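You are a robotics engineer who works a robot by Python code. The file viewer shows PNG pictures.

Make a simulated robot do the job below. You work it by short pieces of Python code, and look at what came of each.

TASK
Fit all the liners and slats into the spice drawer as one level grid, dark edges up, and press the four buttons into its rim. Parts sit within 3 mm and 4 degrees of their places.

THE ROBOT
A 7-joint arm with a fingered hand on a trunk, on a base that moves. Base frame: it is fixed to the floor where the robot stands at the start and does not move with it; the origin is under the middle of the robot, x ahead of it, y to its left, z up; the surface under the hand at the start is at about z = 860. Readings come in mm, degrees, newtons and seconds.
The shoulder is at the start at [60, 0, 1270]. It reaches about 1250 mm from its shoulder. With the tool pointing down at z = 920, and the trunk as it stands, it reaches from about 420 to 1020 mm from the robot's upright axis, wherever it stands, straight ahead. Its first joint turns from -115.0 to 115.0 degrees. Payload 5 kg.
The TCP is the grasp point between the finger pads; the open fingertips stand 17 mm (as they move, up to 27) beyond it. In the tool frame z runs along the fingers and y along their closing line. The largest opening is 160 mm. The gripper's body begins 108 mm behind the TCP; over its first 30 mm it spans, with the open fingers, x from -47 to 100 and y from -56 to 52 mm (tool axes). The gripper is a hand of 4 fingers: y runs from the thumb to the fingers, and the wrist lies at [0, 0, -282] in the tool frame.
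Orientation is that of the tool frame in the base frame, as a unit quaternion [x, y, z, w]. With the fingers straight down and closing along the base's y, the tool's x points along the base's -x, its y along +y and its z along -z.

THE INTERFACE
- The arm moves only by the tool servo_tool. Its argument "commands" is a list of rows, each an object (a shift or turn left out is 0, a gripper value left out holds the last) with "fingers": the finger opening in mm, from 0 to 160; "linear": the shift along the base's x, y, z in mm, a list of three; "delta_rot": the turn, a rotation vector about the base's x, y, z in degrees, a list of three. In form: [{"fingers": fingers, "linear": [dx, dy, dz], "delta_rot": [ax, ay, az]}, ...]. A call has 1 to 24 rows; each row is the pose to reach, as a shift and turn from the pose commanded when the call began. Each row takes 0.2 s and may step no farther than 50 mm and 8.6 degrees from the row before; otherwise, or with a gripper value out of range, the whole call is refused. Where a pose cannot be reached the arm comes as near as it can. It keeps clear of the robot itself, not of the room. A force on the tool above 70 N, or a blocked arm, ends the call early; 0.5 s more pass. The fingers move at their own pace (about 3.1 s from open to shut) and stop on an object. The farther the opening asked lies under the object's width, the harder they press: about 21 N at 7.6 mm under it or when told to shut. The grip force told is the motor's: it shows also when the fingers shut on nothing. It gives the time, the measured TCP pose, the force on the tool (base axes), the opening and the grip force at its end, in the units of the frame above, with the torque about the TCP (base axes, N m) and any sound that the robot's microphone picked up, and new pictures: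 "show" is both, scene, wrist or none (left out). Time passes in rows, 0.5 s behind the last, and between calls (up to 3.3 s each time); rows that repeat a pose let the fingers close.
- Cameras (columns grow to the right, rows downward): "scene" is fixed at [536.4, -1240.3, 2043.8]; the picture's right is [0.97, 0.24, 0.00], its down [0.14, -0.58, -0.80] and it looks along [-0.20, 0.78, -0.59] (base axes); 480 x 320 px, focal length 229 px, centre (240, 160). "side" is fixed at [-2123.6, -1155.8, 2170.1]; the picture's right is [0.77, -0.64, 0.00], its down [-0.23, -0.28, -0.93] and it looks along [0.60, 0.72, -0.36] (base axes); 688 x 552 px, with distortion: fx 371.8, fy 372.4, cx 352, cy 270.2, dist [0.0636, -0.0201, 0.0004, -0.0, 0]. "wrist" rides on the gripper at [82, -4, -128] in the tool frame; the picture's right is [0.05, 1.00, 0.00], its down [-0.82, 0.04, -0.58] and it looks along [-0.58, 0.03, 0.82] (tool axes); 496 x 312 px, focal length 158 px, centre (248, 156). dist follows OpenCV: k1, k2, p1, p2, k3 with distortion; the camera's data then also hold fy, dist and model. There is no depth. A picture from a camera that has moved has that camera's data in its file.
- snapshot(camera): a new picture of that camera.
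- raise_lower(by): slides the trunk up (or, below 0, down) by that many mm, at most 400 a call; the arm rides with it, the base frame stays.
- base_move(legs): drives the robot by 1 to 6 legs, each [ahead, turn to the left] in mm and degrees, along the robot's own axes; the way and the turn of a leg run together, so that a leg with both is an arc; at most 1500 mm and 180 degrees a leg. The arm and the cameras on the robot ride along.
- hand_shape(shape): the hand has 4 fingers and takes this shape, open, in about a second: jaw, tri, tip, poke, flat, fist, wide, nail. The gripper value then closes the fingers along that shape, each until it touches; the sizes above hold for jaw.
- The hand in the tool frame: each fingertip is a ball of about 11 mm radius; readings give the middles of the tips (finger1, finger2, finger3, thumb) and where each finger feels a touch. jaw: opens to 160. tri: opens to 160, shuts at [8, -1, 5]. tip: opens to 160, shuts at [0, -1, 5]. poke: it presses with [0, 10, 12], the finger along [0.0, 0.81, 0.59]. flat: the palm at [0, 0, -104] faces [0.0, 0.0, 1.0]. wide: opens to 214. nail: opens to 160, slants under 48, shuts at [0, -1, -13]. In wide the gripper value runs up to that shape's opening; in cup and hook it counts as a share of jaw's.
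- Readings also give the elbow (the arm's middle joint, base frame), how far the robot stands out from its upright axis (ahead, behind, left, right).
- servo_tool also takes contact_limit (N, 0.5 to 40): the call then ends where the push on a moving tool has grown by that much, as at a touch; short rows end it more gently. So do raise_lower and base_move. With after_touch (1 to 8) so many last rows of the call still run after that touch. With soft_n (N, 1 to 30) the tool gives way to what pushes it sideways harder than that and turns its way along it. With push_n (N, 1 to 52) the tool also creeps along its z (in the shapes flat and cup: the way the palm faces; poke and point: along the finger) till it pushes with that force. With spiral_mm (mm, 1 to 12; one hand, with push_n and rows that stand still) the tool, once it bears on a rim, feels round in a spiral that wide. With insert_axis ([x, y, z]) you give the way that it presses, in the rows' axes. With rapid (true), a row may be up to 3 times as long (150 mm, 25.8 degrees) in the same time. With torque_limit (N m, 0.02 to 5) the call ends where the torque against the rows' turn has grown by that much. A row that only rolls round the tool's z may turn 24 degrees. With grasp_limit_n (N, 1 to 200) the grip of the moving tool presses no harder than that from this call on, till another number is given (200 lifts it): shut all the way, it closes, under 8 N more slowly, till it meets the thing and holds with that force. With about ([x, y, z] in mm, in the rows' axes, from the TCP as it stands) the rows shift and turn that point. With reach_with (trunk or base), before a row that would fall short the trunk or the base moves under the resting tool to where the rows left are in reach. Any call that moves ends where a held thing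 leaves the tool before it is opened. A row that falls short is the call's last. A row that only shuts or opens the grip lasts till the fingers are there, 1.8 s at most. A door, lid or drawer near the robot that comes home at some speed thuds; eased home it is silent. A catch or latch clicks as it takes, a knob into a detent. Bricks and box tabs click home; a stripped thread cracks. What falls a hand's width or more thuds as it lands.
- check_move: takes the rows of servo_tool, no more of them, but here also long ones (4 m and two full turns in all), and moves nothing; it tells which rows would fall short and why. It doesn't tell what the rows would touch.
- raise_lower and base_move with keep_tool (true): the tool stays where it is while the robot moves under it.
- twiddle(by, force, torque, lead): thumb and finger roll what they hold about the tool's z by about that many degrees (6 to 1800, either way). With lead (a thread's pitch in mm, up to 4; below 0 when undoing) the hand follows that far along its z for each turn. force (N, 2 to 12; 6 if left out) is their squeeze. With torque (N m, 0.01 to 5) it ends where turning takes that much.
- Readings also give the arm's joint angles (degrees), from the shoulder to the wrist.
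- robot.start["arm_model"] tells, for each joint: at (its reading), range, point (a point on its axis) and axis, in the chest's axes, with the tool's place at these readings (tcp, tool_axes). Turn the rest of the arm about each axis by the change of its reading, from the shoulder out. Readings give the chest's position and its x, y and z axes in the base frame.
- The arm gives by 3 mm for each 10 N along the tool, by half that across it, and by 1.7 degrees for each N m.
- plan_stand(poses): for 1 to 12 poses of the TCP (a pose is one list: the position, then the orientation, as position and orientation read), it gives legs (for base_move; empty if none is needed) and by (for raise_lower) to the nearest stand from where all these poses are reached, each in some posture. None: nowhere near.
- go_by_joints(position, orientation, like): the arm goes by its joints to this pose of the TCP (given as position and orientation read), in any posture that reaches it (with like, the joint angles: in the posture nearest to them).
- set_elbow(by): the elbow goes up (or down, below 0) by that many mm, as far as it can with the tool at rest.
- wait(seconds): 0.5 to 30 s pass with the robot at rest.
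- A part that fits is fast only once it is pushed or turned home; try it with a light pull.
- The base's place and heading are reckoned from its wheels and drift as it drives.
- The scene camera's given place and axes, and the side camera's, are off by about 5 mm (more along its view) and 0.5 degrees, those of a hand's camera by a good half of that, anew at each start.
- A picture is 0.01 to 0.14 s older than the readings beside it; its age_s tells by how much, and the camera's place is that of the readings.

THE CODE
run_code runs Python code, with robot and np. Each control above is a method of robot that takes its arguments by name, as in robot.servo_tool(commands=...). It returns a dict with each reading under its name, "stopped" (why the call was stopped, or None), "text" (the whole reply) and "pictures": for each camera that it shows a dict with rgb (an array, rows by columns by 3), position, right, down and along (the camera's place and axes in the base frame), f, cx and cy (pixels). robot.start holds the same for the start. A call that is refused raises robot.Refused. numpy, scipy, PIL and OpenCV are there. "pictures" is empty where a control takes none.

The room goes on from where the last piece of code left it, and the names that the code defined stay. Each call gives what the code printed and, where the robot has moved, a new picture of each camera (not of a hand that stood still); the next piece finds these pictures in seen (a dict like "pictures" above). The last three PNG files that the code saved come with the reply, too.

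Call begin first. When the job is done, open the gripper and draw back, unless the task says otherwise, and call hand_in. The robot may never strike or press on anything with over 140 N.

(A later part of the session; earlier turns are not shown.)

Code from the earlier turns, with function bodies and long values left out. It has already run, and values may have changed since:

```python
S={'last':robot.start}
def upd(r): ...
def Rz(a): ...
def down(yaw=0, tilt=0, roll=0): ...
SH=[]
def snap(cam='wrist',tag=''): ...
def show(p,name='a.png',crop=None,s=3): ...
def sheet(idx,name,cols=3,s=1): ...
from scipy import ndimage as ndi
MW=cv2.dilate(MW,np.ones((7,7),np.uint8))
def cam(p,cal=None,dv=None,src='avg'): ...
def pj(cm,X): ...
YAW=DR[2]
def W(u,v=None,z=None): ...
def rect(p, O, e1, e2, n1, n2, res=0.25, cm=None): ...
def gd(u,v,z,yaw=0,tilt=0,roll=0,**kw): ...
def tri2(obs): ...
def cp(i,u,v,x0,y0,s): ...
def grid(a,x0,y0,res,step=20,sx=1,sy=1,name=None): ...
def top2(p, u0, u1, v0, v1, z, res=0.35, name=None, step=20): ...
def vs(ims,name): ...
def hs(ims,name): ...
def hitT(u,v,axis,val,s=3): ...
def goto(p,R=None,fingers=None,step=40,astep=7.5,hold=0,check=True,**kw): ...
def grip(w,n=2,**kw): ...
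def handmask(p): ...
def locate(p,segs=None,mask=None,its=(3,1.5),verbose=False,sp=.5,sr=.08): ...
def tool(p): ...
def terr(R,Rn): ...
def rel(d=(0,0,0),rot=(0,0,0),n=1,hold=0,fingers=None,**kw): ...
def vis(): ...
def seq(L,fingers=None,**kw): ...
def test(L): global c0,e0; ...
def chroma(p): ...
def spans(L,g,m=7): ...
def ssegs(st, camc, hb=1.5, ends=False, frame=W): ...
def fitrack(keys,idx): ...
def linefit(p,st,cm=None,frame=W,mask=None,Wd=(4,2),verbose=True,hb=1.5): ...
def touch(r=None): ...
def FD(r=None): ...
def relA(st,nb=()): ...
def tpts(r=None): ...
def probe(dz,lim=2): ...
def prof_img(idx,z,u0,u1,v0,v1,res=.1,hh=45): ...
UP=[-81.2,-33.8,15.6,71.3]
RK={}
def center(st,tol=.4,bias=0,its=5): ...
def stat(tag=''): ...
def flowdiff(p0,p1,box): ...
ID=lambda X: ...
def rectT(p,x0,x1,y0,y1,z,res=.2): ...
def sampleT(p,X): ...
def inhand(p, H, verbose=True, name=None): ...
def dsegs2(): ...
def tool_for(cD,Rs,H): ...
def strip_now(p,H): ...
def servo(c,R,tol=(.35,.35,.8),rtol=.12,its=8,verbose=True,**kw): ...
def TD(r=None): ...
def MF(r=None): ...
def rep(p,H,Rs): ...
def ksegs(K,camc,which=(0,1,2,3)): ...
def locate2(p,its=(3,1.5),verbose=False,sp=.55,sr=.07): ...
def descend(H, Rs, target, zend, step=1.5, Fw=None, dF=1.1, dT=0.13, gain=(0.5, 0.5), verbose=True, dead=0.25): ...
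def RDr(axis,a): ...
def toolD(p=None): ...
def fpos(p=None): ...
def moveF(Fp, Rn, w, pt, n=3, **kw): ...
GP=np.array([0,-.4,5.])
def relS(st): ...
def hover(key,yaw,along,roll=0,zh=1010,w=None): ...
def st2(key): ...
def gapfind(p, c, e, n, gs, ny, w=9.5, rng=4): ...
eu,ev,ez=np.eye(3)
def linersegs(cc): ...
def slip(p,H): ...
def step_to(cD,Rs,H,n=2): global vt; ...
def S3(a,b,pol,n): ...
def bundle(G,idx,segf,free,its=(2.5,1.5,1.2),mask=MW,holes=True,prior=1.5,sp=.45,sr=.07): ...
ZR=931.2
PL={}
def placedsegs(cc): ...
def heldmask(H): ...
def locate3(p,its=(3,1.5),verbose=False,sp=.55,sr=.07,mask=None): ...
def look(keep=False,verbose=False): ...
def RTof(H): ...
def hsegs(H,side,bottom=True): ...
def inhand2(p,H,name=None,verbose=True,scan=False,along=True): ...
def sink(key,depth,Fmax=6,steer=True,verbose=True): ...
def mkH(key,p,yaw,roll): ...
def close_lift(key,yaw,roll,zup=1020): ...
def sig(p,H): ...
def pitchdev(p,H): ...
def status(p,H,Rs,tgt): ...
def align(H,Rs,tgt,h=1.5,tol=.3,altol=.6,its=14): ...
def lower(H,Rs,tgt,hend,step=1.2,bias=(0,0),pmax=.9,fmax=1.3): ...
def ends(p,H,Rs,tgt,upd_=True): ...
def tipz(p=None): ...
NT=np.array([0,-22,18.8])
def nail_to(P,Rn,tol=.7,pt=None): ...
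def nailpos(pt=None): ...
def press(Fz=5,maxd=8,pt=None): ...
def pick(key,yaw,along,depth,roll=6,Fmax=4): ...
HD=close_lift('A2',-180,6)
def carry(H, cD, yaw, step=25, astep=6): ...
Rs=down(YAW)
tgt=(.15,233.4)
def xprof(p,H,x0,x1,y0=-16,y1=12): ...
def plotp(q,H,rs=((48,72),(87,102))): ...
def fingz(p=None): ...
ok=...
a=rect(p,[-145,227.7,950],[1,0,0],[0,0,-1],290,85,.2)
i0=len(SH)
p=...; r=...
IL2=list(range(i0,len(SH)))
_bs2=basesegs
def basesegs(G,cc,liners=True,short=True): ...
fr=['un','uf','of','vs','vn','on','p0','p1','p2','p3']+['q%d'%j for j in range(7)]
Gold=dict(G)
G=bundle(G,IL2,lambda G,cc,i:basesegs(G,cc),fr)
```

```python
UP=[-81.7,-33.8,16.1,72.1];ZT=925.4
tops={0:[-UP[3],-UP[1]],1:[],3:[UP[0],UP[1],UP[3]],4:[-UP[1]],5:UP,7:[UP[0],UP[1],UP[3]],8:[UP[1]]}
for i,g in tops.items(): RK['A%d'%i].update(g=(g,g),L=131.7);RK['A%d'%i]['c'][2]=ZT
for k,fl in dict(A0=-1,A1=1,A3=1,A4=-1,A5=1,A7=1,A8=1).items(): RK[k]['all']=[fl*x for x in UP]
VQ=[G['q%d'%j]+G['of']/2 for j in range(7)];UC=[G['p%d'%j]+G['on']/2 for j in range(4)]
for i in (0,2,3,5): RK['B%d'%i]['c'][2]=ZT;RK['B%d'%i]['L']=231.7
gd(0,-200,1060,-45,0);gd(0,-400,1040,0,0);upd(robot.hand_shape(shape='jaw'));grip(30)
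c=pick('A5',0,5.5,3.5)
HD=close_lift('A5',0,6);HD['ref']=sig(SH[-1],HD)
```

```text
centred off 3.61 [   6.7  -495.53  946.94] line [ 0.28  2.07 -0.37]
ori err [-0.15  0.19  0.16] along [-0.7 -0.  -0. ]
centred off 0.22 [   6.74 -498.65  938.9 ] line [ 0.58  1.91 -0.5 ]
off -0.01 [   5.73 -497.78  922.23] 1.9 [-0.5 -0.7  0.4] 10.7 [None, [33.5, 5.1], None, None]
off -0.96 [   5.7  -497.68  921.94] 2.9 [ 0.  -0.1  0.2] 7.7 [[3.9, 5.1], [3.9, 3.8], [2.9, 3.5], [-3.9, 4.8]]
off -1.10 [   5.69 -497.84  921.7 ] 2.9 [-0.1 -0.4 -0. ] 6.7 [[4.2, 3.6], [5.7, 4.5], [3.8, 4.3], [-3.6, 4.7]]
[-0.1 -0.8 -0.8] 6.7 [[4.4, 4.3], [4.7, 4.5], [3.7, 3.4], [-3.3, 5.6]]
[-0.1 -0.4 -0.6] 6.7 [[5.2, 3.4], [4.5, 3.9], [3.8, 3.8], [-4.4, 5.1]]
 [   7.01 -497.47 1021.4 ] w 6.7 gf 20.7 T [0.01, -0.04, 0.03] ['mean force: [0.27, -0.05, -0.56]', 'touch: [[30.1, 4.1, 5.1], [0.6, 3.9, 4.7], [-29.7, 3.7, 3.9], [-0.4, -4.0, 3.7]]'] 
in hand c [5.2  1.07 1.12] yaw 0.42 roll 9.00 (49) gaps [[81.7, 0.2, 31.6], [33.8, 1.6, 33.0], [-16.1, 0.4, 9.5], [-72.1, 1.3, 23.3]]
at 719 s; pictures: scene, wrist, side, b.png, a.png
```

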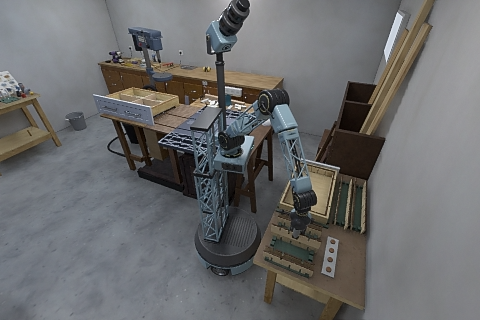

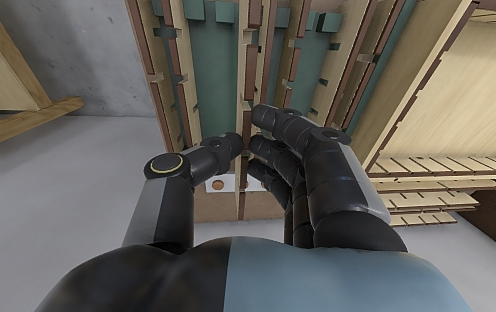

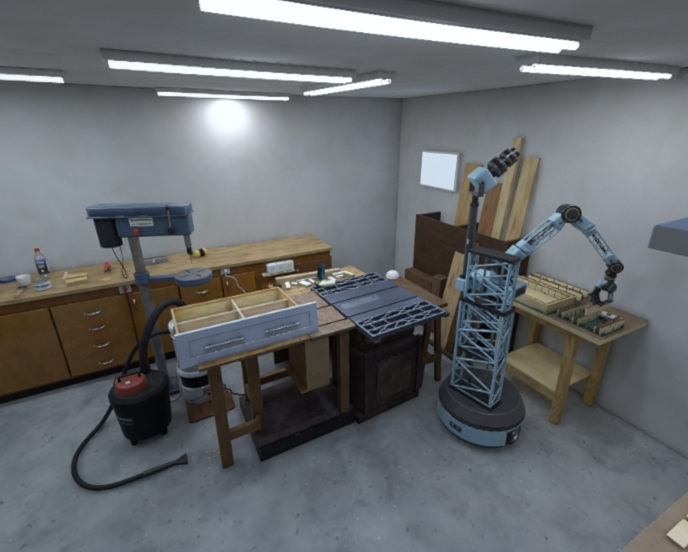

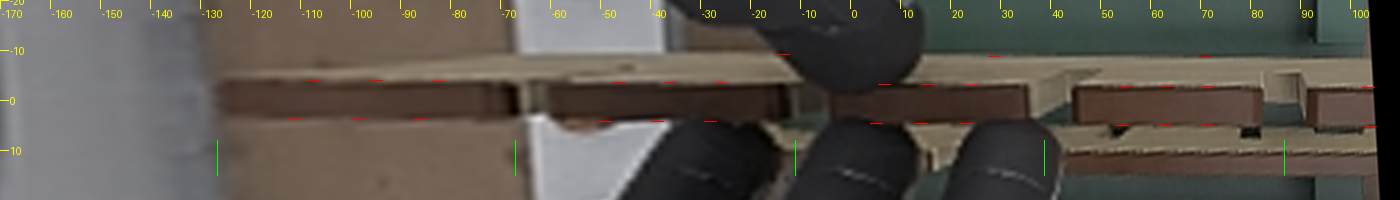

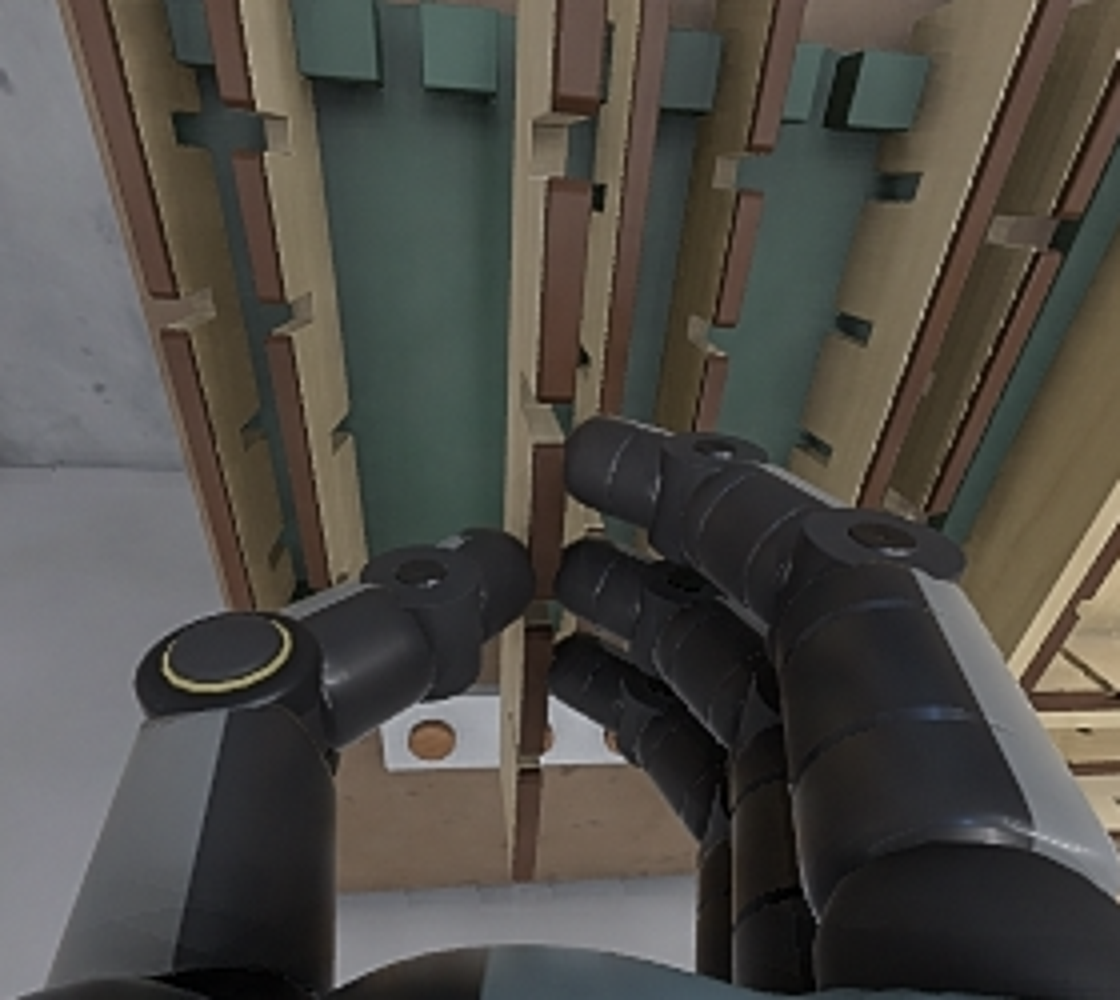

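```python
def linefit(p,st,verbose=True,hb=3,rng=7):
    cm=cam(p);R=Rz(st['ang']).as_matrix();e,n=R[:,0],R[:,1];ch=chroma(p)
    s=np.concatenate([np.arange(a,b,2.) for a,b in spans(st['L'],sorted(set(st['g'][0])|set(st['g'][1])))])
    uv=pj(cm,W(st['c']+s[:,None]*e));ok=np.isfinite(uv).all(1)&(uv[:,1]>3)&(uv[:,1]<228)&~((uv[:,1]>98)&(uv[:,1]<185));s=s[ok]
    ys=np.arange(-rng-9,rng+9.01,.1);X=st['c']+s[:,None,None]*e+ys[None,:,None]*n;uv=pj(cm,W(X.reshape(-1,3)))
    pr=np.nan_to_num(ndi.map_coordinates(ch,[uv[:,1],uv[:,0]],order=1)).reshape(len(s),-1);pr=np.clip(pr,15,45).mean(0)
    k=int(st['t']*10);w=np.convolve(pr,np.ones(k)/k,'same');m=np.abs(ys)<rng;t_=w[m]>w[m].max()-.4;x=np.array([ys[m][t_].mean(),0,0])
    s2=dict(st);s2['c']=st['c']+n*x[0];s2['R']=R
    return x,s2
HD['c'][0]+=.3
def to_target(H,tgt,yaw,zc=1025):
    Rs=down(YAW+yaw);carry(H,[*tgt,zc],yaw)
    c,R=tool_for([*tgt,ZR+60+12],Rs,H);goto(c,R,step=10,hold=3);return Rs
tgt=(.7,VQ[3]);Rs=to_target(HD,tgt,0)
p,ok=align(HD,Rs,tgt,h=2.,tol=.4);locate3(p,verbose=True);inhand2(p,HD,'b.png');plotp(p,HD,((48,76),(93,102))).save('a.png');print(ok)
```

```text
joints [-2.3, 30.0, -4.3, 119.7, 22.2, 30.3, -99.7] elbow [463.2, 9.5, 1676.0]
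Traceback (most recent call last):
  File "code79", line 16, in <module>
    p,ok=align(HD,Rs,tgt,h=2.,tol=.4);locate3(p,verbose=True);inhand2(p,HD,'b.png');plotp(p,HD,((48,76),(93,102))).save('a.png');print(ok)
         ~~~~~^^^^^^^^^^^^^^^^^^^^^^^
  File "code63", line 34, in align
    p=look();e,c,R,F,T,pd=status(p,H,Rs,tgt)
                          ~~~~~~^^^^^^^^^^^^
  File "code63", line 27, in status
    e,c,R=ends(p,H,Rs,tgt);pd=pitchdev(p,H)
                              ~~~~~~~~^^^^^
  File "code63", line 12, in pitchdev
    sc=np.array([np.sum(a[:,m]*np.roll(b,-k,1)[:,m]) for k in sh]);k=sc.argmax()
                               ~~~~~~~~~~~~~~~^^^^^
IndexError: boolean index did not match indexed array along axis 1; size of axis is 893 but size of corresponding boolean axis is 895
at 725 s; pictures: scene, wrist, side
```

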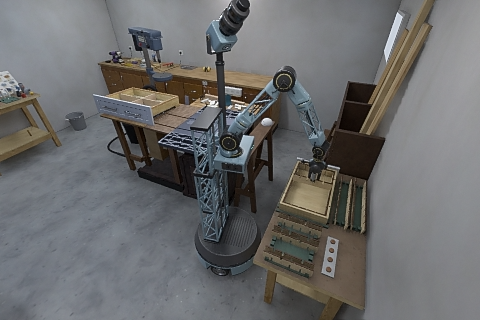

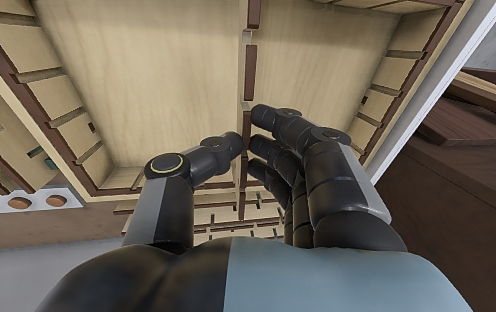

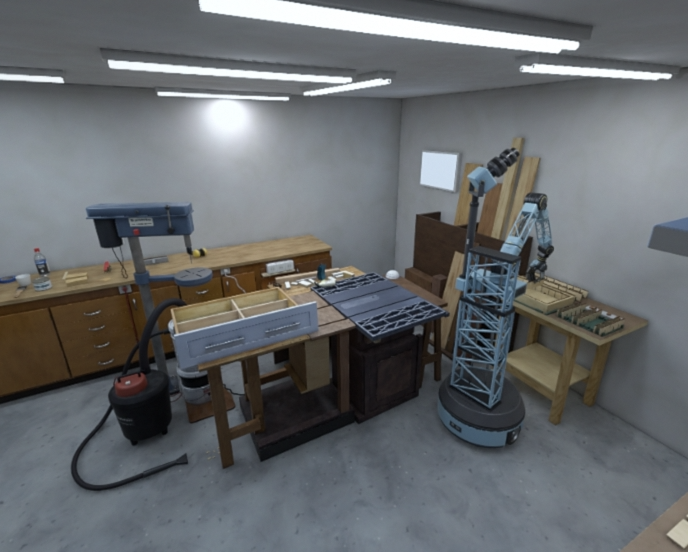

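```python
def sig(p,H):
    R=RTof(H).as_matrix();x=np.arange(-122,100,.25);s=x-H['c'][0];side=-1 if H['roll']>0 else 1
    out=[]
    for y,z in ((H['gy'],0),(side*H['t']/2,45)):
        X=H['c']+s[:,None]*R[:,0]+y*R[:,1]+z*R[:,2];g=np.log(np.nan_to_num(sampleT(p,X).mean(1),nan=80)+15)
        out.append(g-ndi.gaussian_filter1d(g,40))
    return x,np.array(out)
HD['ref']=sig([q for q in SH if q['tag']=='heldA5'][-1],HD)
p=look(verbose=True);inhand2(p,HD,'b.png');plotp(p,HD,((48,76),(93,102))).save('a.png');status(p,HD,Rs,tgt)
```

```text
locate n 241 100 0 dv [ 0.69 -0.1  -0.34  0.   -0.02 -0.04] sd [0.16 0.27 0.08 0.03 0.04 0.01] mad 0.11
in hand c [5.5  1.06 1.12] yaw 0.23 roll 9.00 (2) gaps [[81.7, 0.7, 34.9], [33.8, 1.0, 102.4], [-16.1, -0.1, 14.0], [-72.1, 0.8, 26.9]]
lat -0.75  1.42 al  0.61 h  12.5  12.1 | top 1003.5 rot [ 0.24  0.1  -0.47] | F  0.1  0.5 up -0.6 Tp -0.03 Ty  0.04 | pit 0.0(1.0) yaw 0.23 roll 9.0(2)
at 725 s; pictures: b.png, a.png
```

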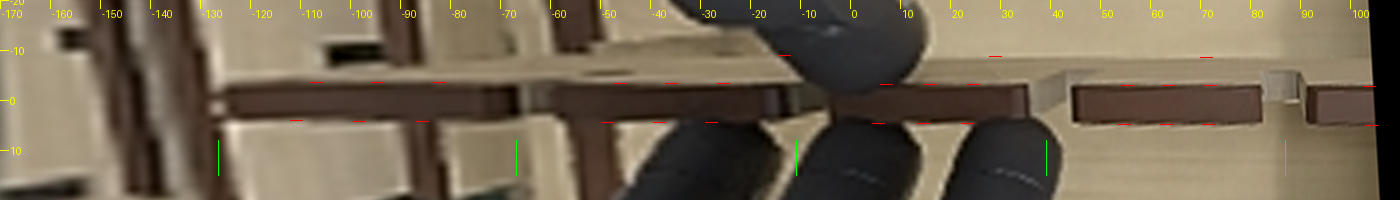

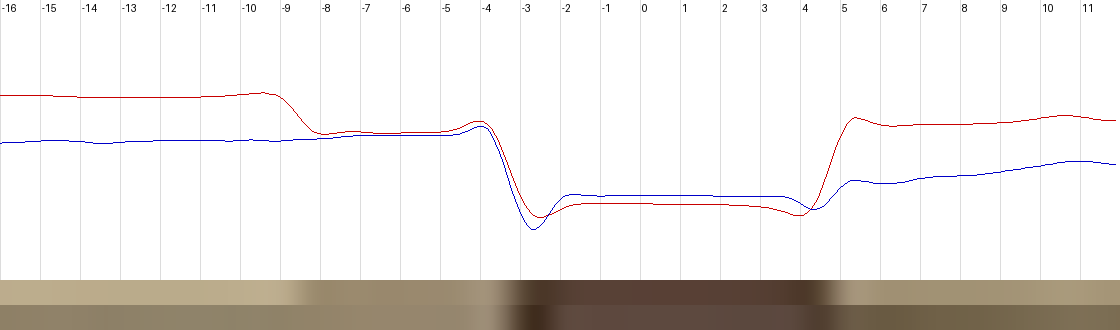

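```python
names=[k for k,v in globals().items() if callable(v) and getattr(v,'__module__',None) in (None,'__main__',globals().get('__name__')) and hasattr(v,'__code__')]
import inspect
names=[k for k,v in globals().items() if callable(v) and hasattr(v,'__code__')]
def rnd(x):
    if isinstance(x,(list,tuple,np.ndarray)): return [rnd(y) for y in x]
    try: return round(float(x),1)
    except: return x
for k,v in RK.items(): print(k,{a:rnd(b) for a,b in v.items() if a!='R'})
print({k:{a:rnd(b) for a,b in v.items() if a!='R'} for k,v in PL.items()})
print({k:rnd(v) for k,v in G.items()})
print(VQ,UC,GP,NT)
p=look(verbose=True);show(p,'a.png',None,2)
```

```text
A0 {'c': [0.5, -319.4, 925.4], 'ang': 0.0, 'L': 131.7, 't': 7.3, 'g': [[-72.1, 33.8], [-72.1, 33.8]], 'all': [81.7, 33.8, -16.1, -72.1]}
A1 {'c': [0.5, -355.4, 925.4], 'ang': 0.0, 'L': 131.7, 't': 7.3, 'g': [[], []], 'all': [-81.7, -33.8, 16.1, 72.1]}
A2 {'c': [0.5, -391.5, 925.8], 'ang': 0.0, 'L': 131.2, 't': 11.8, 'g': [[], [81.2, 33.8, -15.6, -71.3]], 'key': 9.0}
A3 {'c': [0.5, -427.5, 925.4], 'ang': 0.0, 'L': 131.7, 't': 7.3, 'g': [[-81.7, -33.8, 72.1], [-81.7, -33.8, 72.1]], 'all': [-81.7, -33.8, 16.1, 72.1]}
A4 {'c': [0.5, -463.6, 925.4], 'ang': 0.0, 'L': 131.7, 't': 7.3, 'g': [[33.8], [33.8]], 'all': [81.7, 33.8, -16.1, -72.1]}
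A5 {'c': [0.5, -499.6, 925.4], 'ang': 0.0, 'L': 131.7, 't': 7.3, 'g': [[-81.7, -33.8, 16.1, 72.1], [-81.7, -33.8, 16.1, 72.1]], 'all': [-81.7, -33.8, 16.1, 72.1]}
A6 {'c': [0.5, -535.7, 925.8], 'ang': 0.0, 'L': 131.2, 't': 11.8, 'g': [[], [-81.2, -33.8, 15.6, 71.3]], 'key': 44.0}
A7 {'c': [0.5, -571.8, 925.4], 'ang': 0.0, 'L': 131.7, 't': 7.3, 'g': [[-81.7, -33.8, 72.1], [-81.7, -33.8, 72.1]], 'all': [-81.7, -33.8, 16.1, 72.1]}
A8 {'c': [0.5, -607.8, 925.4], 'ang': 0.0, 'L': 131.7, 't': 7.3, 'g': [[-33.8], [-33.8]], 'all': [-81.7, -33.8, 16.1, 72.1]}
B0 {'c': [200.4, 0.0, 925.4], 'ang': 90.0, 'L': 231.7, 't': 7.3, 'g': [[46.7], [46.7]], 'all': [-175.5, -119.7, -67.7, -7.7, 46.3, 112.2, 168.2]}
B1 {'c': [231.4, 0.0, 925.8], 'ang': 90.0, 'L': 238.7, 't': 11.8, 'g': [[-175.7, -119.5, -67.5, -8.0, 46.7, 112.3, 168.0, -232.0, 232.0], []]}
B2 {'c': [262.4, -11.0, 925.4], 'ang': 90.0, 'L': 231.7, 't': 7.3, 'g': [[-112.3, -46.7, 119.5], [-112.3, -46.7, 119.5]], 'all': [175.5, 119.7, 67.7, 7.7, -46.3, -112.2, -168.2]}
B3 {'c': [293.4, 0.0, 925.4], 'ang': 90.0, 'L': 231.7, 't': 7.3, 'g': [[-119.5, -67.5, 46.7, 112.3], [-119.5, -67.5, 46.7, 112.3]], 'all': [-175.5, -119.7, -67.7, -7.7, 46.3, 112.2, 168.2]}
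B4 {'c': [324.4, 0.0, 925.8], 'ang': 90.0, 'L': 238.7, 't': 11.8, 'g': [[], [-175.7, -119.5, -67.5, -8.0, 46.7, 112.3, 168.0, -232.0, 232.0]]}
B5 {'c': [355.4, 0.0, 925.4], 'ang': 90.0, 'L': 231.7, 't': 7.3, 'g': [[-175.7, -119.5, -67.5, 46.7, 112.3, 168.0], [-175.7, -119.5, -67.5, 46.7, 112.3, 168.0]], 'all': [-175.5, -119.7, -67.7, -7.7, 46.3, 112.2, 168.2]}
{}
{'a': 139.8, 'bs': -239.6, 'bn': 239.8, 't': 12.0, 'z': 931.6, 'zl': 930.8, 'un': -127.9, 'uf': 128.2, 'hb': 4.0, 'gw': 9.2, 'of': 0.3, 'rs': -226.7, 'rn': 226.8, 'q0': -175.7, 'q1': -119.8, 'q2': -67.9, 'q3': -7.9, 'q4': 46.1, 'q5': 112.1, 'q6': 167.9, 'hu0': -145.8, 'hv0': -147.8, 'hu1': -145.8, 'hv1': 140.3, 'hu2': 146.2, 'hv2': -147.7, 'hu3': 146.2, 'hv3': 140.2, 'pi': 252.2, 'po': 270.1, 'pz': 951.6, 'vs': -227.2, 'vn': 227.8, 'os': 0.0, 'on': 0.2, 'p0': -81.1, 'p1': -33.2, 'p2': 16.7, 'p3': 72.7}
[np.float64(-175.60101445775805), np.float64(-119.66938975375592), np.float64(-67.7234775107906), np.float64(-7.758242264364478), np.float64(46.21951257436843), np.float64(112.20640793736489), np.float64(168.0177653985832)] [np.float64(-81.02712789974635), np.float64(-33.059761991729), np.float64(16.805857554173166), np.float64(72.80783769301632)] [ 0.  -0.4  5. ] [  0.  -22.   18.8]
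locate n 241 100 0 dv [ 0.69 -0.1  -0.34  0.   -0.02 -0.04] sd [0.16 0.27 0.08 0.03 0.04 0.01] mad 0.11
at 725 s; pictures: a.png
```

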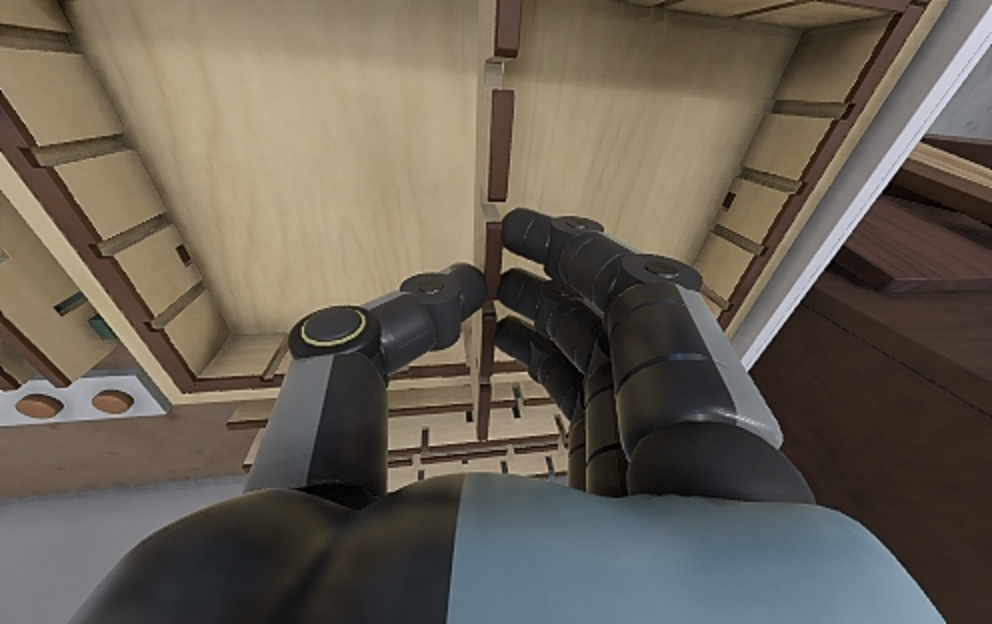

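```python
src=inspect.getsource(inhand2)
old=src[src.index("        ob=hsegs(mk([*x[:2],dr_]),side)[1]"):src.index("    sc=np.array(sc);valid")]
new='''        ob=hsegs(mk([*x[:2],dr_]),side)[1];X=np.vstack([a+np.outer(np.linspace(0,1,max(2,int(np.linalg.norm(b-a)/2))),b-a) for a,b,_,_ in ob]);uv=pj(CMT,X)
        ok=np.isfinite(uv).all(1)&(uv[:,1]>2)&(uv[:,1]<120);uv=uv[ok]
        d=ndi.map_coordinates(g,[uv[:,1],uv[:,0]+.5],order=1)-ndi.map_coordinates(g,[uv[:,1],uv[:,0]-.5],order=1)
        sc.append(np.mean(np.minimum(np.abs(ndi.uniform_filter1d(d,9)),25)))
'''
SRC={}
def defn(s):
    import linecache
    fn='<def%d>'%len(SRC);SRC[fn]=s;linecache.cache[fn]=(len(s),None,s.splitlines(True),fn);exec(compile(s,fn,'exec'),globals())
s2_=src.replace(old,new).replace("valid=np.abs(H['roll']+rr)>3.2","valid=np.abs(H['roll']+rr)>4.6;S['sc']=(H['roll']+rr,sc)")
defn(s2_)
h=inhand2(p,HD,name='b.png',scan=True)
print(np.c_[S['sc']].round(1)[::2].tolist())
plotp(p,HD).save('c.png')
```

```text
in hand c [5.5  1.06 1.12] yaw 0.23 roll 8.70 (19) gaps [[81.7, 0.7, 34.9], [33.8, 1.0, 97.8], [-16.1, 0.0, 12.9], [-72.1, 0.7, 25.6]]
[[5.0, 2.4], [5.2, 3.3], [5.4, 4.4], [5.6, 4.8], [5.8, 4.0], [6.0, 3.2], [6.2, 2.3], [6.4, 1.5], [6.6, 1.3], [6.8, 1.6], [7.0, 2.0], [7.2, 2.1], [7.4, 2.0], [7.6, 3.0], [7.8, 6.7], [8.0, 11.7], [8.2, 16.2], [8.4, 18.3], [8.6, 19.0], [8.8, 19.1], [9.0, 18.5], [9.2, 14.9], [9.4, 9.7], [9.6, 4.7], [9.8, 2.7], [10.0, 2.2], [10.2, 2.2], [10.4, 2.1], [10.6, 1.7], [10.8, 1.3], [11.0, 0.9], [11.2, 0.8], [11.4, 0.8], [11.6, 0.7], [11.8, 0.7], [12.0, 0.7], [12.2, 0.7], [12.4, 0.6], [12.6, 0.5], [12.8, 0.5], [13.0, 0.6]]
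at 725 s; pictures: b.png, c.png
```

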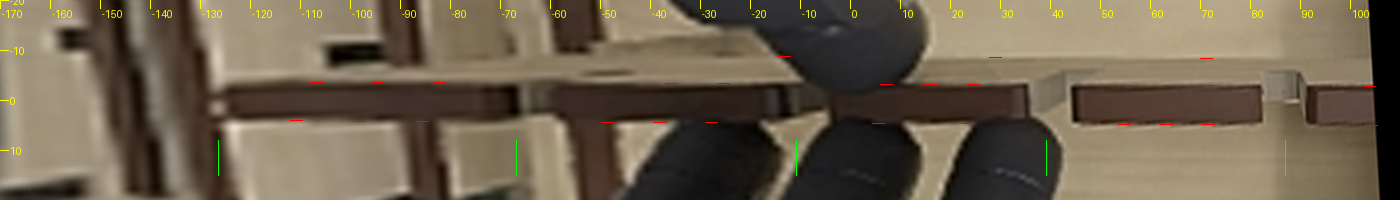

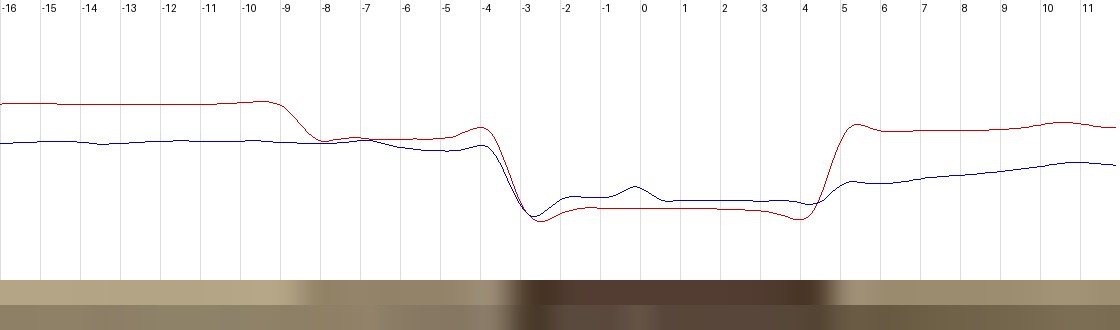

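```python
HD['roll']=8.7;HD['c'][0]+=.5
HD['ref']=sig(p,HD)
p,ok=align(HD,Rs,tgt,h=2,tol=.4);print(ok)
show(p,'a.png',None,2)
```

```text
lat -0.39  1.83 al  1.11 h  12.5  12.1 | top 1003.5 rot [-0.16  0.1  -0.48] | F  0.1  0.5 up -0.6 Tp -0.03 Ty  0.04 | pit 0.0(1.0) yaw 0.22 roll 8.6(19)
lat -0.16 -0.25 al -0.14 h   4.6   4.3 | top 995.6 rot [-0.09  0.07  0.02] | F -0.1  0.3 up -0.2 Tp -0.00 Ty -0.04 | pit 0.0(1.0) yaw 0.22 roll 8.7(20)
lat  0.12  0.03 al -0.11 h   3.3   3.0 | top 994.3 rot [-0.19  0.06  0.02] | F  0.1 -0.2 up -0.2 Tp -0.03 Ty  0.02 | pit 0.0(1.0) yaw 0.22 roll 8.6(19)
lat -0.19 -0.27 al  0.69 h   1.8   1.5 | top 992.9 rot [-0.07  0.07  0.02] | F -0.3 -0.2 up -0.2 Tp  0.00 Ty -0.01 | pit 0.0(1.0) yaw 0.21 roll 8.7(19)
lat  0.36  0.31 al -0.41 h   2.5   2.2 | top 993.5 rot [-0.18  0.05  0.01] | F  0.0 -0.0 up -0.2 Tp -0.02 Ty -0.03 | pit 0.0(1.0) yaw 0.21 roll 8.6(20)
True
at 728 s; pictures: scene, wrist, side, a.png
```

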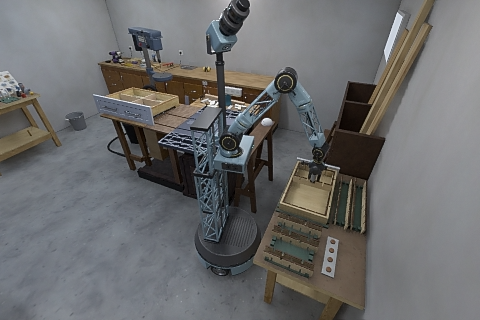

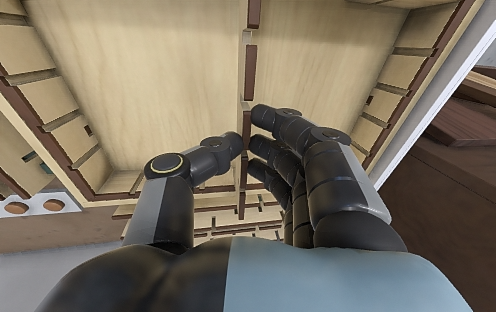

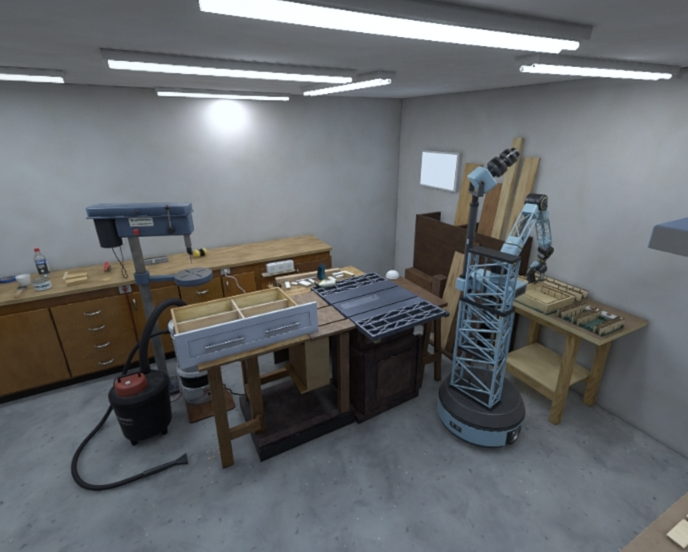

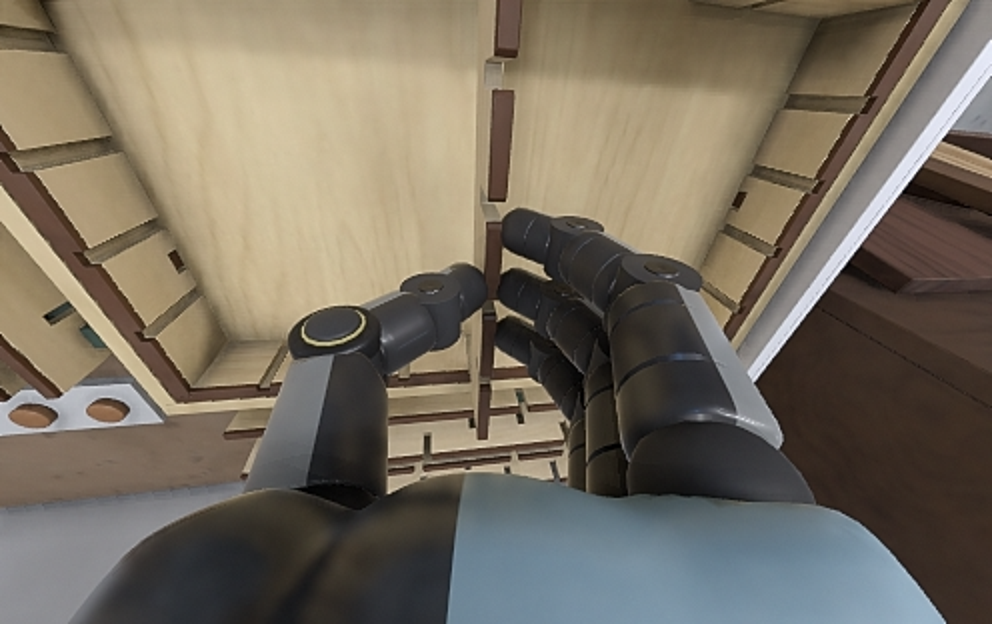

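```python
p,ok=lower(HD,Rs,tgt,-6);print(ok)
show(p,'a.png',(110,0,390,250),3)
```

```text
lat  0.36  0.30 al -0.41 h   2.5   2.2 | top 993.5 rot [-0.18  0.05  0.01] | F  0.0 -0.0 up -0.2 Tp -0.02 Ty -0.03 | pit 0.0(1.0) yaw 0.21 roll 8.6(20)
lat  0.30  0.20 al -0.35 h   2.4   2.2 | top 993.5 rot [-0.08  0.05  0.02] | F  0.0 -0.2 up -0.1 Tp  0.04 Ty  0.00 | pit 0.0(1.0) yaw 0.21 roll 8.7(20)
lat  0.31  0.25 al -0.02 h   0.4   0.1 | top 991.5 rot [-0.2   0.06  0.01] | F -0.3 -0.4 up -0.2 Tp -0.02 Ty  0.00 | pit 0.0(1.0) yaw 0.21 roll 8.6(20)
lat  0.28  0.21 al -0.40 h  -0.6  -0.9 | top 990.4 rot [-0.27  0.06  0.02] | F  0.3  0.3 up -0.2 Tp  0.00 Ty -0.03 | pit 0.0(1.0) yaw 0.21 roll 8.5(20)
lat -0.32 -0.33 al  0.60 h  -2.0  -2.2 | top 989.1 rot [-0.2   0.06  0.  ] | F -0.3 -0.1 up -0.4 Tp -0.01 Ty -0.01 | pit 0.0(1.0) yaw 0.20 roll 8.6(20)
lat  0.32  0.32 al -0.49 h  -3.4  -3.7 | top 987.7 rot [-0.18  0.06 -0.  ] | F -0.4  0.3 up -0.4 Tp -0.01 Ty -0.01 | pit 0.0(1.0) yaw 0.20 roll 8.6(20)
lat  0.58 -0.12 al -0.55 h  -4.2  -4.6 | top 986.8 rot [-0.38  0.07  0.15] | F -2.6 -0.3 up  1.2 Tp -0.01 Ty  0.02 | pit 0.0(1.0) yaw 0.30 roll 8.4(21)
lat  0.07  0.11 al -0.50 h  -5.7  -6.0 | top 985.3 rot [-0.17  0.07 -0.01] | F -0.5  0.4 up -0.3 Tp -0.03 Ty -0.01 | pit 0.0(1.0) yaw 0.19 roll 8.6(21)
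True
at 734 s; pictures: scene, wrist, side, a.png
```

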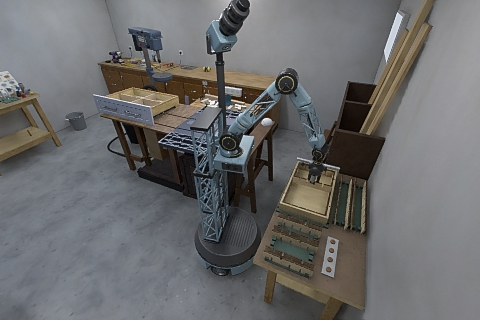

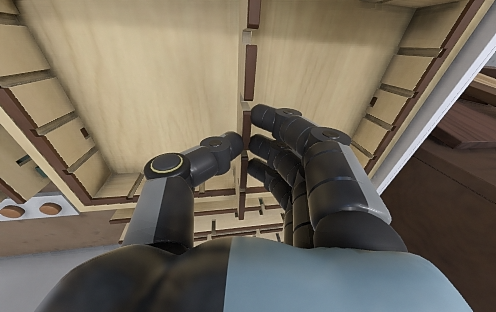

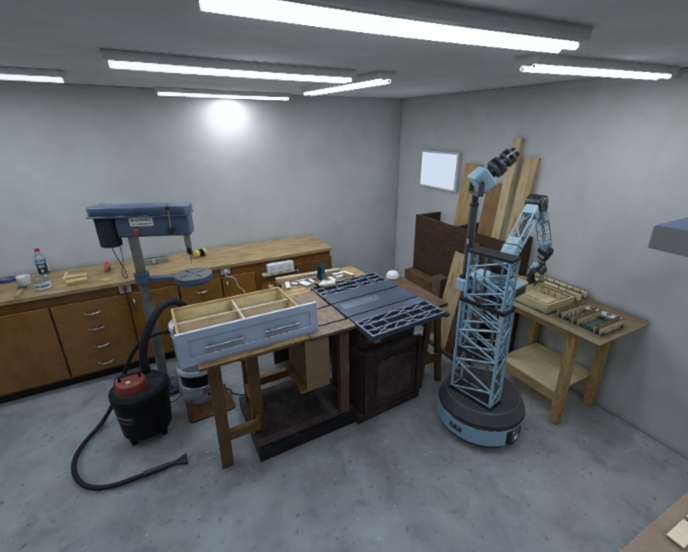

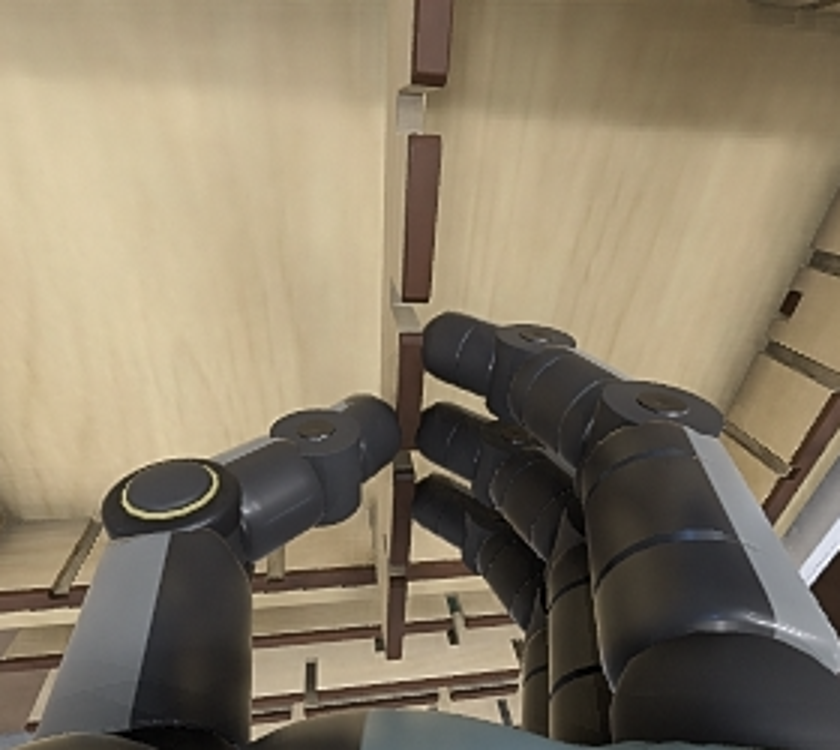

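```python
e,c,R=ends(p,HD,Rs,tgt);hend=e[:,2].mean()-(tipz(p)-933.8);print(hend)
p,ok=lower(HD,Rs,tgt,hend,step=3.5,bias=(0,-.7),pmax=1.5,fmax=2.5);print(ok,tipz())
show(p,'a.png',(110,0,390,250),3)
```

```text
-36.75685068058846
lat  0.08  0.11 al -0.50 h  -5.7  -6.0 | top 985.3 rot [-0.17  0.07 -0.01] | F -0.5  0.4 up -0.3 Tp -0.03 Ty -0.01 | pit 0.0(1.0) yaw 0.19 roll 8.6(20)
lat  0.02 -0.02 al -0.48 h  -9.2  -9.4 | top 981.9 rot [-0.17  0.06  0.01] | F -0.2  0.1 up -0.3 Tp -0.02 Ty  0.02 | pit 0.0(1.0) yaw 0.20 roll 8.6(21)
lat -0.82 -0.64 al -0.36 h -12.2 -12.2 | top 979.0 rot [-0.58  0.01 -0.04] | F  1.1  0.3 up  0.4 Tp -0.02 Ty  0.02 | pit 0.0(1.0) yaw 0.15 roll 8.2(20)
lat -0.72 -0.54 al  0.08 h -16.0 -16.1 | top 975.1 rot [-0.47  0.02 -0.04] | F  1.1 -0.1 up  0.2 Tp -0.03 Ty  0.04 | pit 0.0(1.0) yaw 0.14 roll 8.3(20)
lat  0.11 -0.09 al  0.50 h -19.3 -19.6 | top 971.7 rot [-0.25  0.05  0.04] | F  1.7 -0.2 up  0.3 Tp -0.02 Ty  0.02 | pit 0.0(1.0) yaw 0.21 roll 8.5(19)
lat -0.01  0.22 al  0.47 h -23.7 -24.0 | top 967.4 rot [-0.33  0.07 -0.05] | F  0.4 -0.6 up -0.0 Tp  0.02 Ty  0.03 | pit 0.2(1.0) yaw 0.12 roll 8.4(18)
lat -0.01  0.38 al  0.53 h -26.3 -26.4 | top 964.9 rot [-0.44  0.02 -0.08] | F  3.3  0.1 up  1.3 Tp -0.03 Ty -0.01 | pit 0.0(1.0) yaw 0.10 roll 8.3(19)
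lat -0.23  0.28 al  0.61 h -30.0 -29.8 | top 961.3 rot [-0.55 -0.03 -0.11] | F  2.7 -0.0 up  1.0 Tp -0.01 Ty  0.00 | pit 0.0(1.0) yaw 0.08 roll 8.2(17)
lat -0.28  0.14 al  0.54 h -32.8 -32.9 | top 958.4 rot [-0.45  0.02 -0.09] | F  1.4 -0.1 up  0.4 Tp -0.04 Ty  0.04 | pit 0.0(1.0) yaw 0.08 roll 8.3(16)
lat -0.19 -0.03 al  0.76 h -37.0 -37.2 | top 954.1 rot [-0.45  0.06 -0.04] | F -0.2 -0.2 up -0.3 Tp -0.00 Ty  0.01 | pit 0.2(1.0) yaw 0.12 roll 8.3(13)
True 933.4928103922408
at 744 s; pictures: scene, wrist, side, a.png
```

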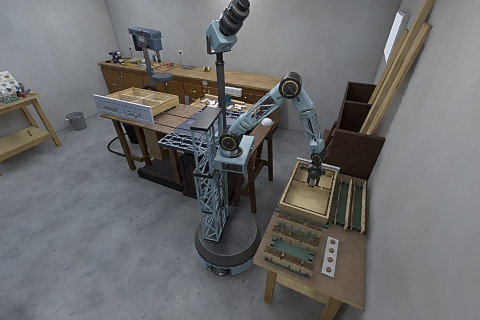

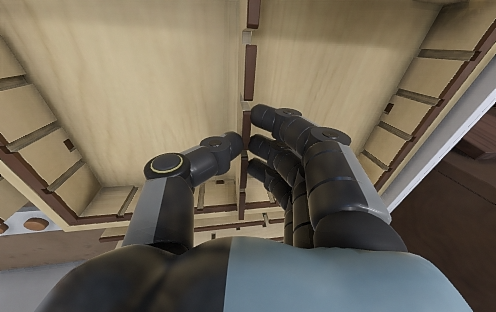

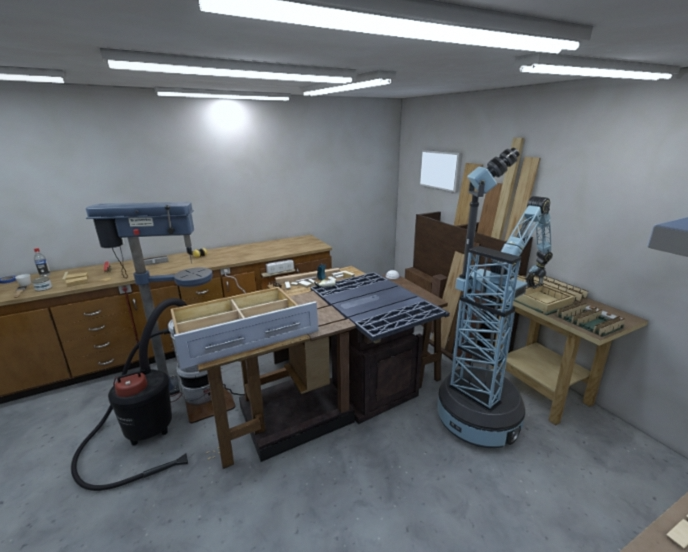

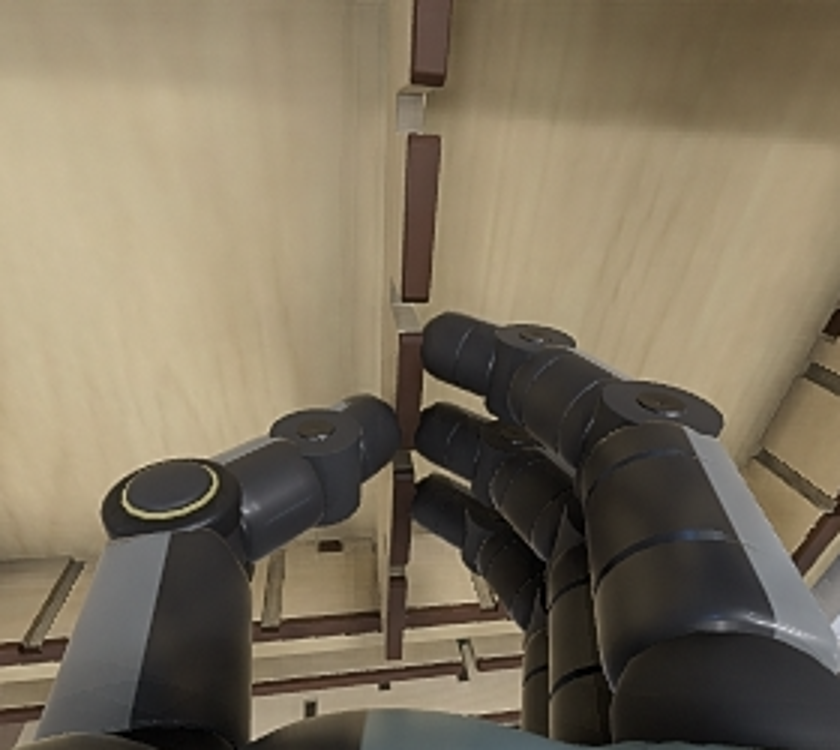

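```python
HD['fixroll']=True
p,ok=lower(HD,Rs,tgt,-56.5,step=3.5,bias=(0,.4),pmax=1.5,fmax=2.5);print(ok,tipz())
grip(16,3);S['H']=None;stat()
rel((0,0,70),n=7,hold=2,contact_limit=5);stat()
p=look(verbose=True);show(p,'a.png',None,2)
```

```text
lat -0.19 -0.03 al  0.76 h -37.0 -37.2 | top 954.1 rot [-0.45  0.06 -0.04] | F -0.2 -0.2 up -0.3 Tp -0.00 Ty  0.01 | pit 0.2(1.0) yaw 0.12 roll 8.3(13)
lat -0.26 -0.10 al  0.60 h -40.5 -40.7 | top 950.6 rot [-0.45  0.04 -0.04] | F -0.1 -0.2 up -0.5 Tp  0.03 Ty  0.03 | pit 0.2(1.0) yaw 0.13 roll 8.3(9)
lat -0.86 -0.40 al  1.23 h -44.5 -44.7 | top 946.6 rot [-0.46  0.03 -0.1 ] | F  0.1 -0.2 up  0.0 Tp -0.02 Ty -0.01 | pit 0.0(1.0) yaw 0.06 roll 8.3(4)
lat -0.20  0.11 al  0.96 h -48.0 -48.1 | top 943.1 rot [-0.44  0.02 -0.07] | F -0.1 -0.7 up -0.6 Tp -0.02 Ty  0.00 | pit 0.0(1.0) yaw 0.10 roll 8.3(5)
lat -0.02  0.24 al  0.74 h -51.0 -51.1 | top 940.2 rot [-0.42  0.03 -0.06] | F  0.2 -0.4 up -0.1 Tp -0.00 Ty  0.03 | pit 0.2(1.0) yaw 0.10 roll 8.3(6)
lat -0.11  0.40 al  0.58 h -54.2 -54.3 | top 936.9 rot [-0.42  0.03 -0.11] | F  1.2 -0.8 up  0.2 Tp -0.01 Ty  0.05 | pit 0.0(1.0) yaw 0.06 roll 8.3(8)
lat -0.11  0.24 al  0.49 h -57.0 -57.3 | top 934.0 rot [-0.42  0.07 -0.08] | F  0.0 -0.4 up -0.2 Tp  0.02 Ty  0.04 | pit 0.2(1.0) yaw 0.09 roll 8.3(8)
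True 913.4409944538556
 [  7.69  -9.02 934.9 ] w 15.9 gf 0.0 T [0.01, 0.01, 0.02] ['mean force: [-0.08, -0.32, -0.24]'] 
 [   7.67   -7.91 1004.6 ] w 15.7 gf 0.1 T [-0.02, -0.04, -0.03] ['mean force: [-0.58, 0.28, -0.01]'] 
locate n 253 107 0 dv [-1.03 -0.3  -0.21 -0.04  0.02  0.02] sd [0.16 0.3  0.08 0.03 0.04 0.01] mad 0.12
at 756 s; pictures: scene, wrist, side, a.png
```

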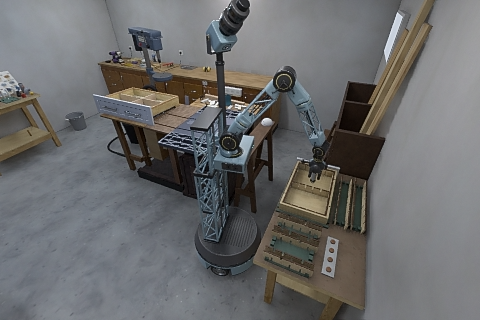

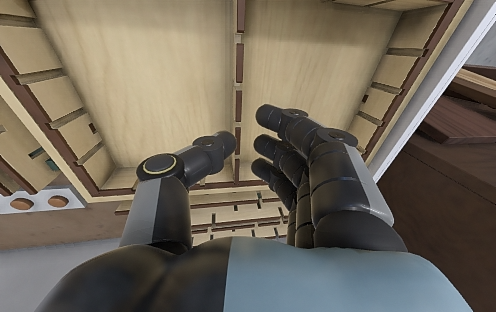

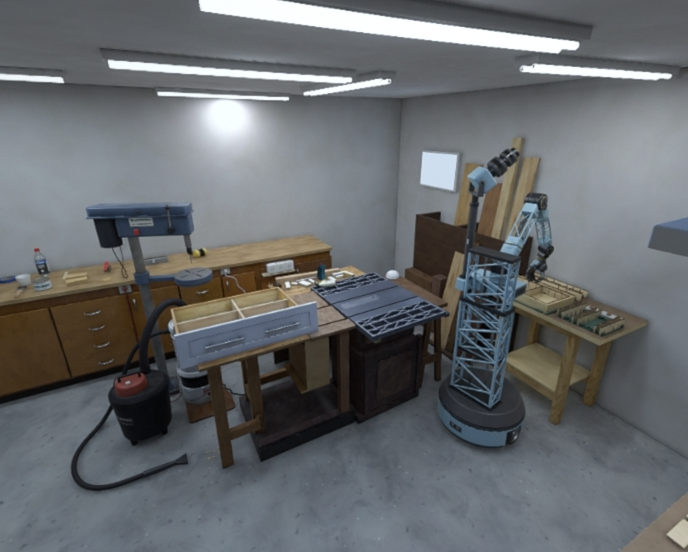

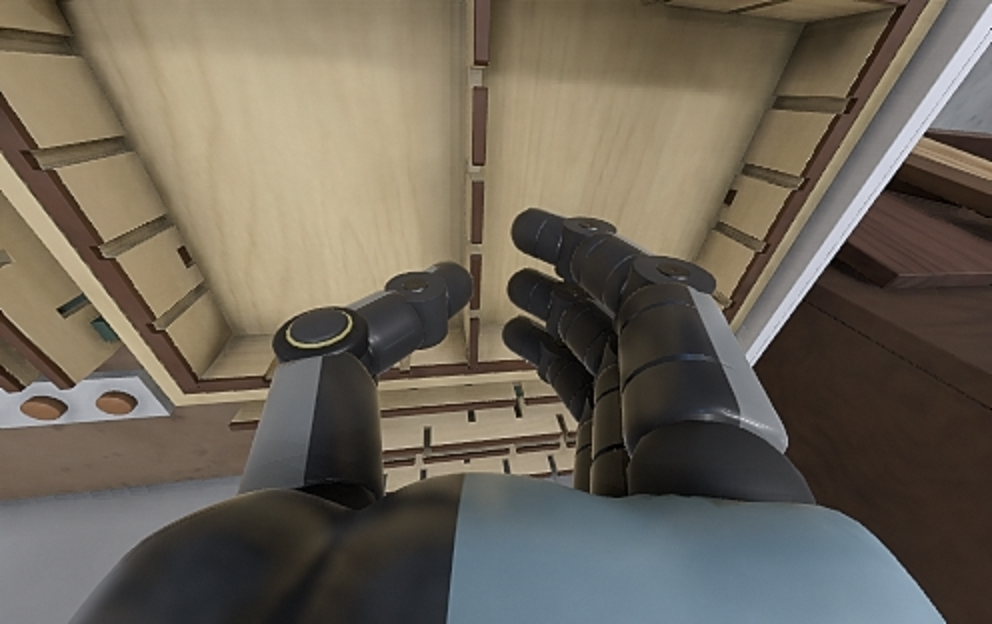

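```python
PL['A5']=dict(c=np.array([.7,VQ[3],ZR]),ang=0.,L=131.7,t=7.3,g=[[-81.7,-33.8,16.1,72.1]]*2)
cm=cam(p);overlay_=None
gd(150,-60,1080,0,hold=2);grip(60,3)
p1=look(True,True);show(p1,'a.png',None,2)
gd(270,-200,1080,-90,hold=2)
p2=look(True,True);show(p2,'b.png',None,2)
print(S['last']['joint angles'])
```

```text
locate n 332 155 2 dv [-0.53 -0.68 -0.59  0.08 -0.01  0.08] sd [0.3  0.25 0.11 0.03 0.06 0.01] mad 0.11
locate n 195 27 1 dv [-0.35  0.14 -0.45  0.01 -0.05 -0.02] sd [0.2  0.37 0.57 0.06 0.06 0.04] mad 0.12
[-4.3, 53.0, -34.6, 73.2, 30.5, 62.9, -22.0]
at 762 s; pictures: scene, wrist, side, a.png, b.png
```

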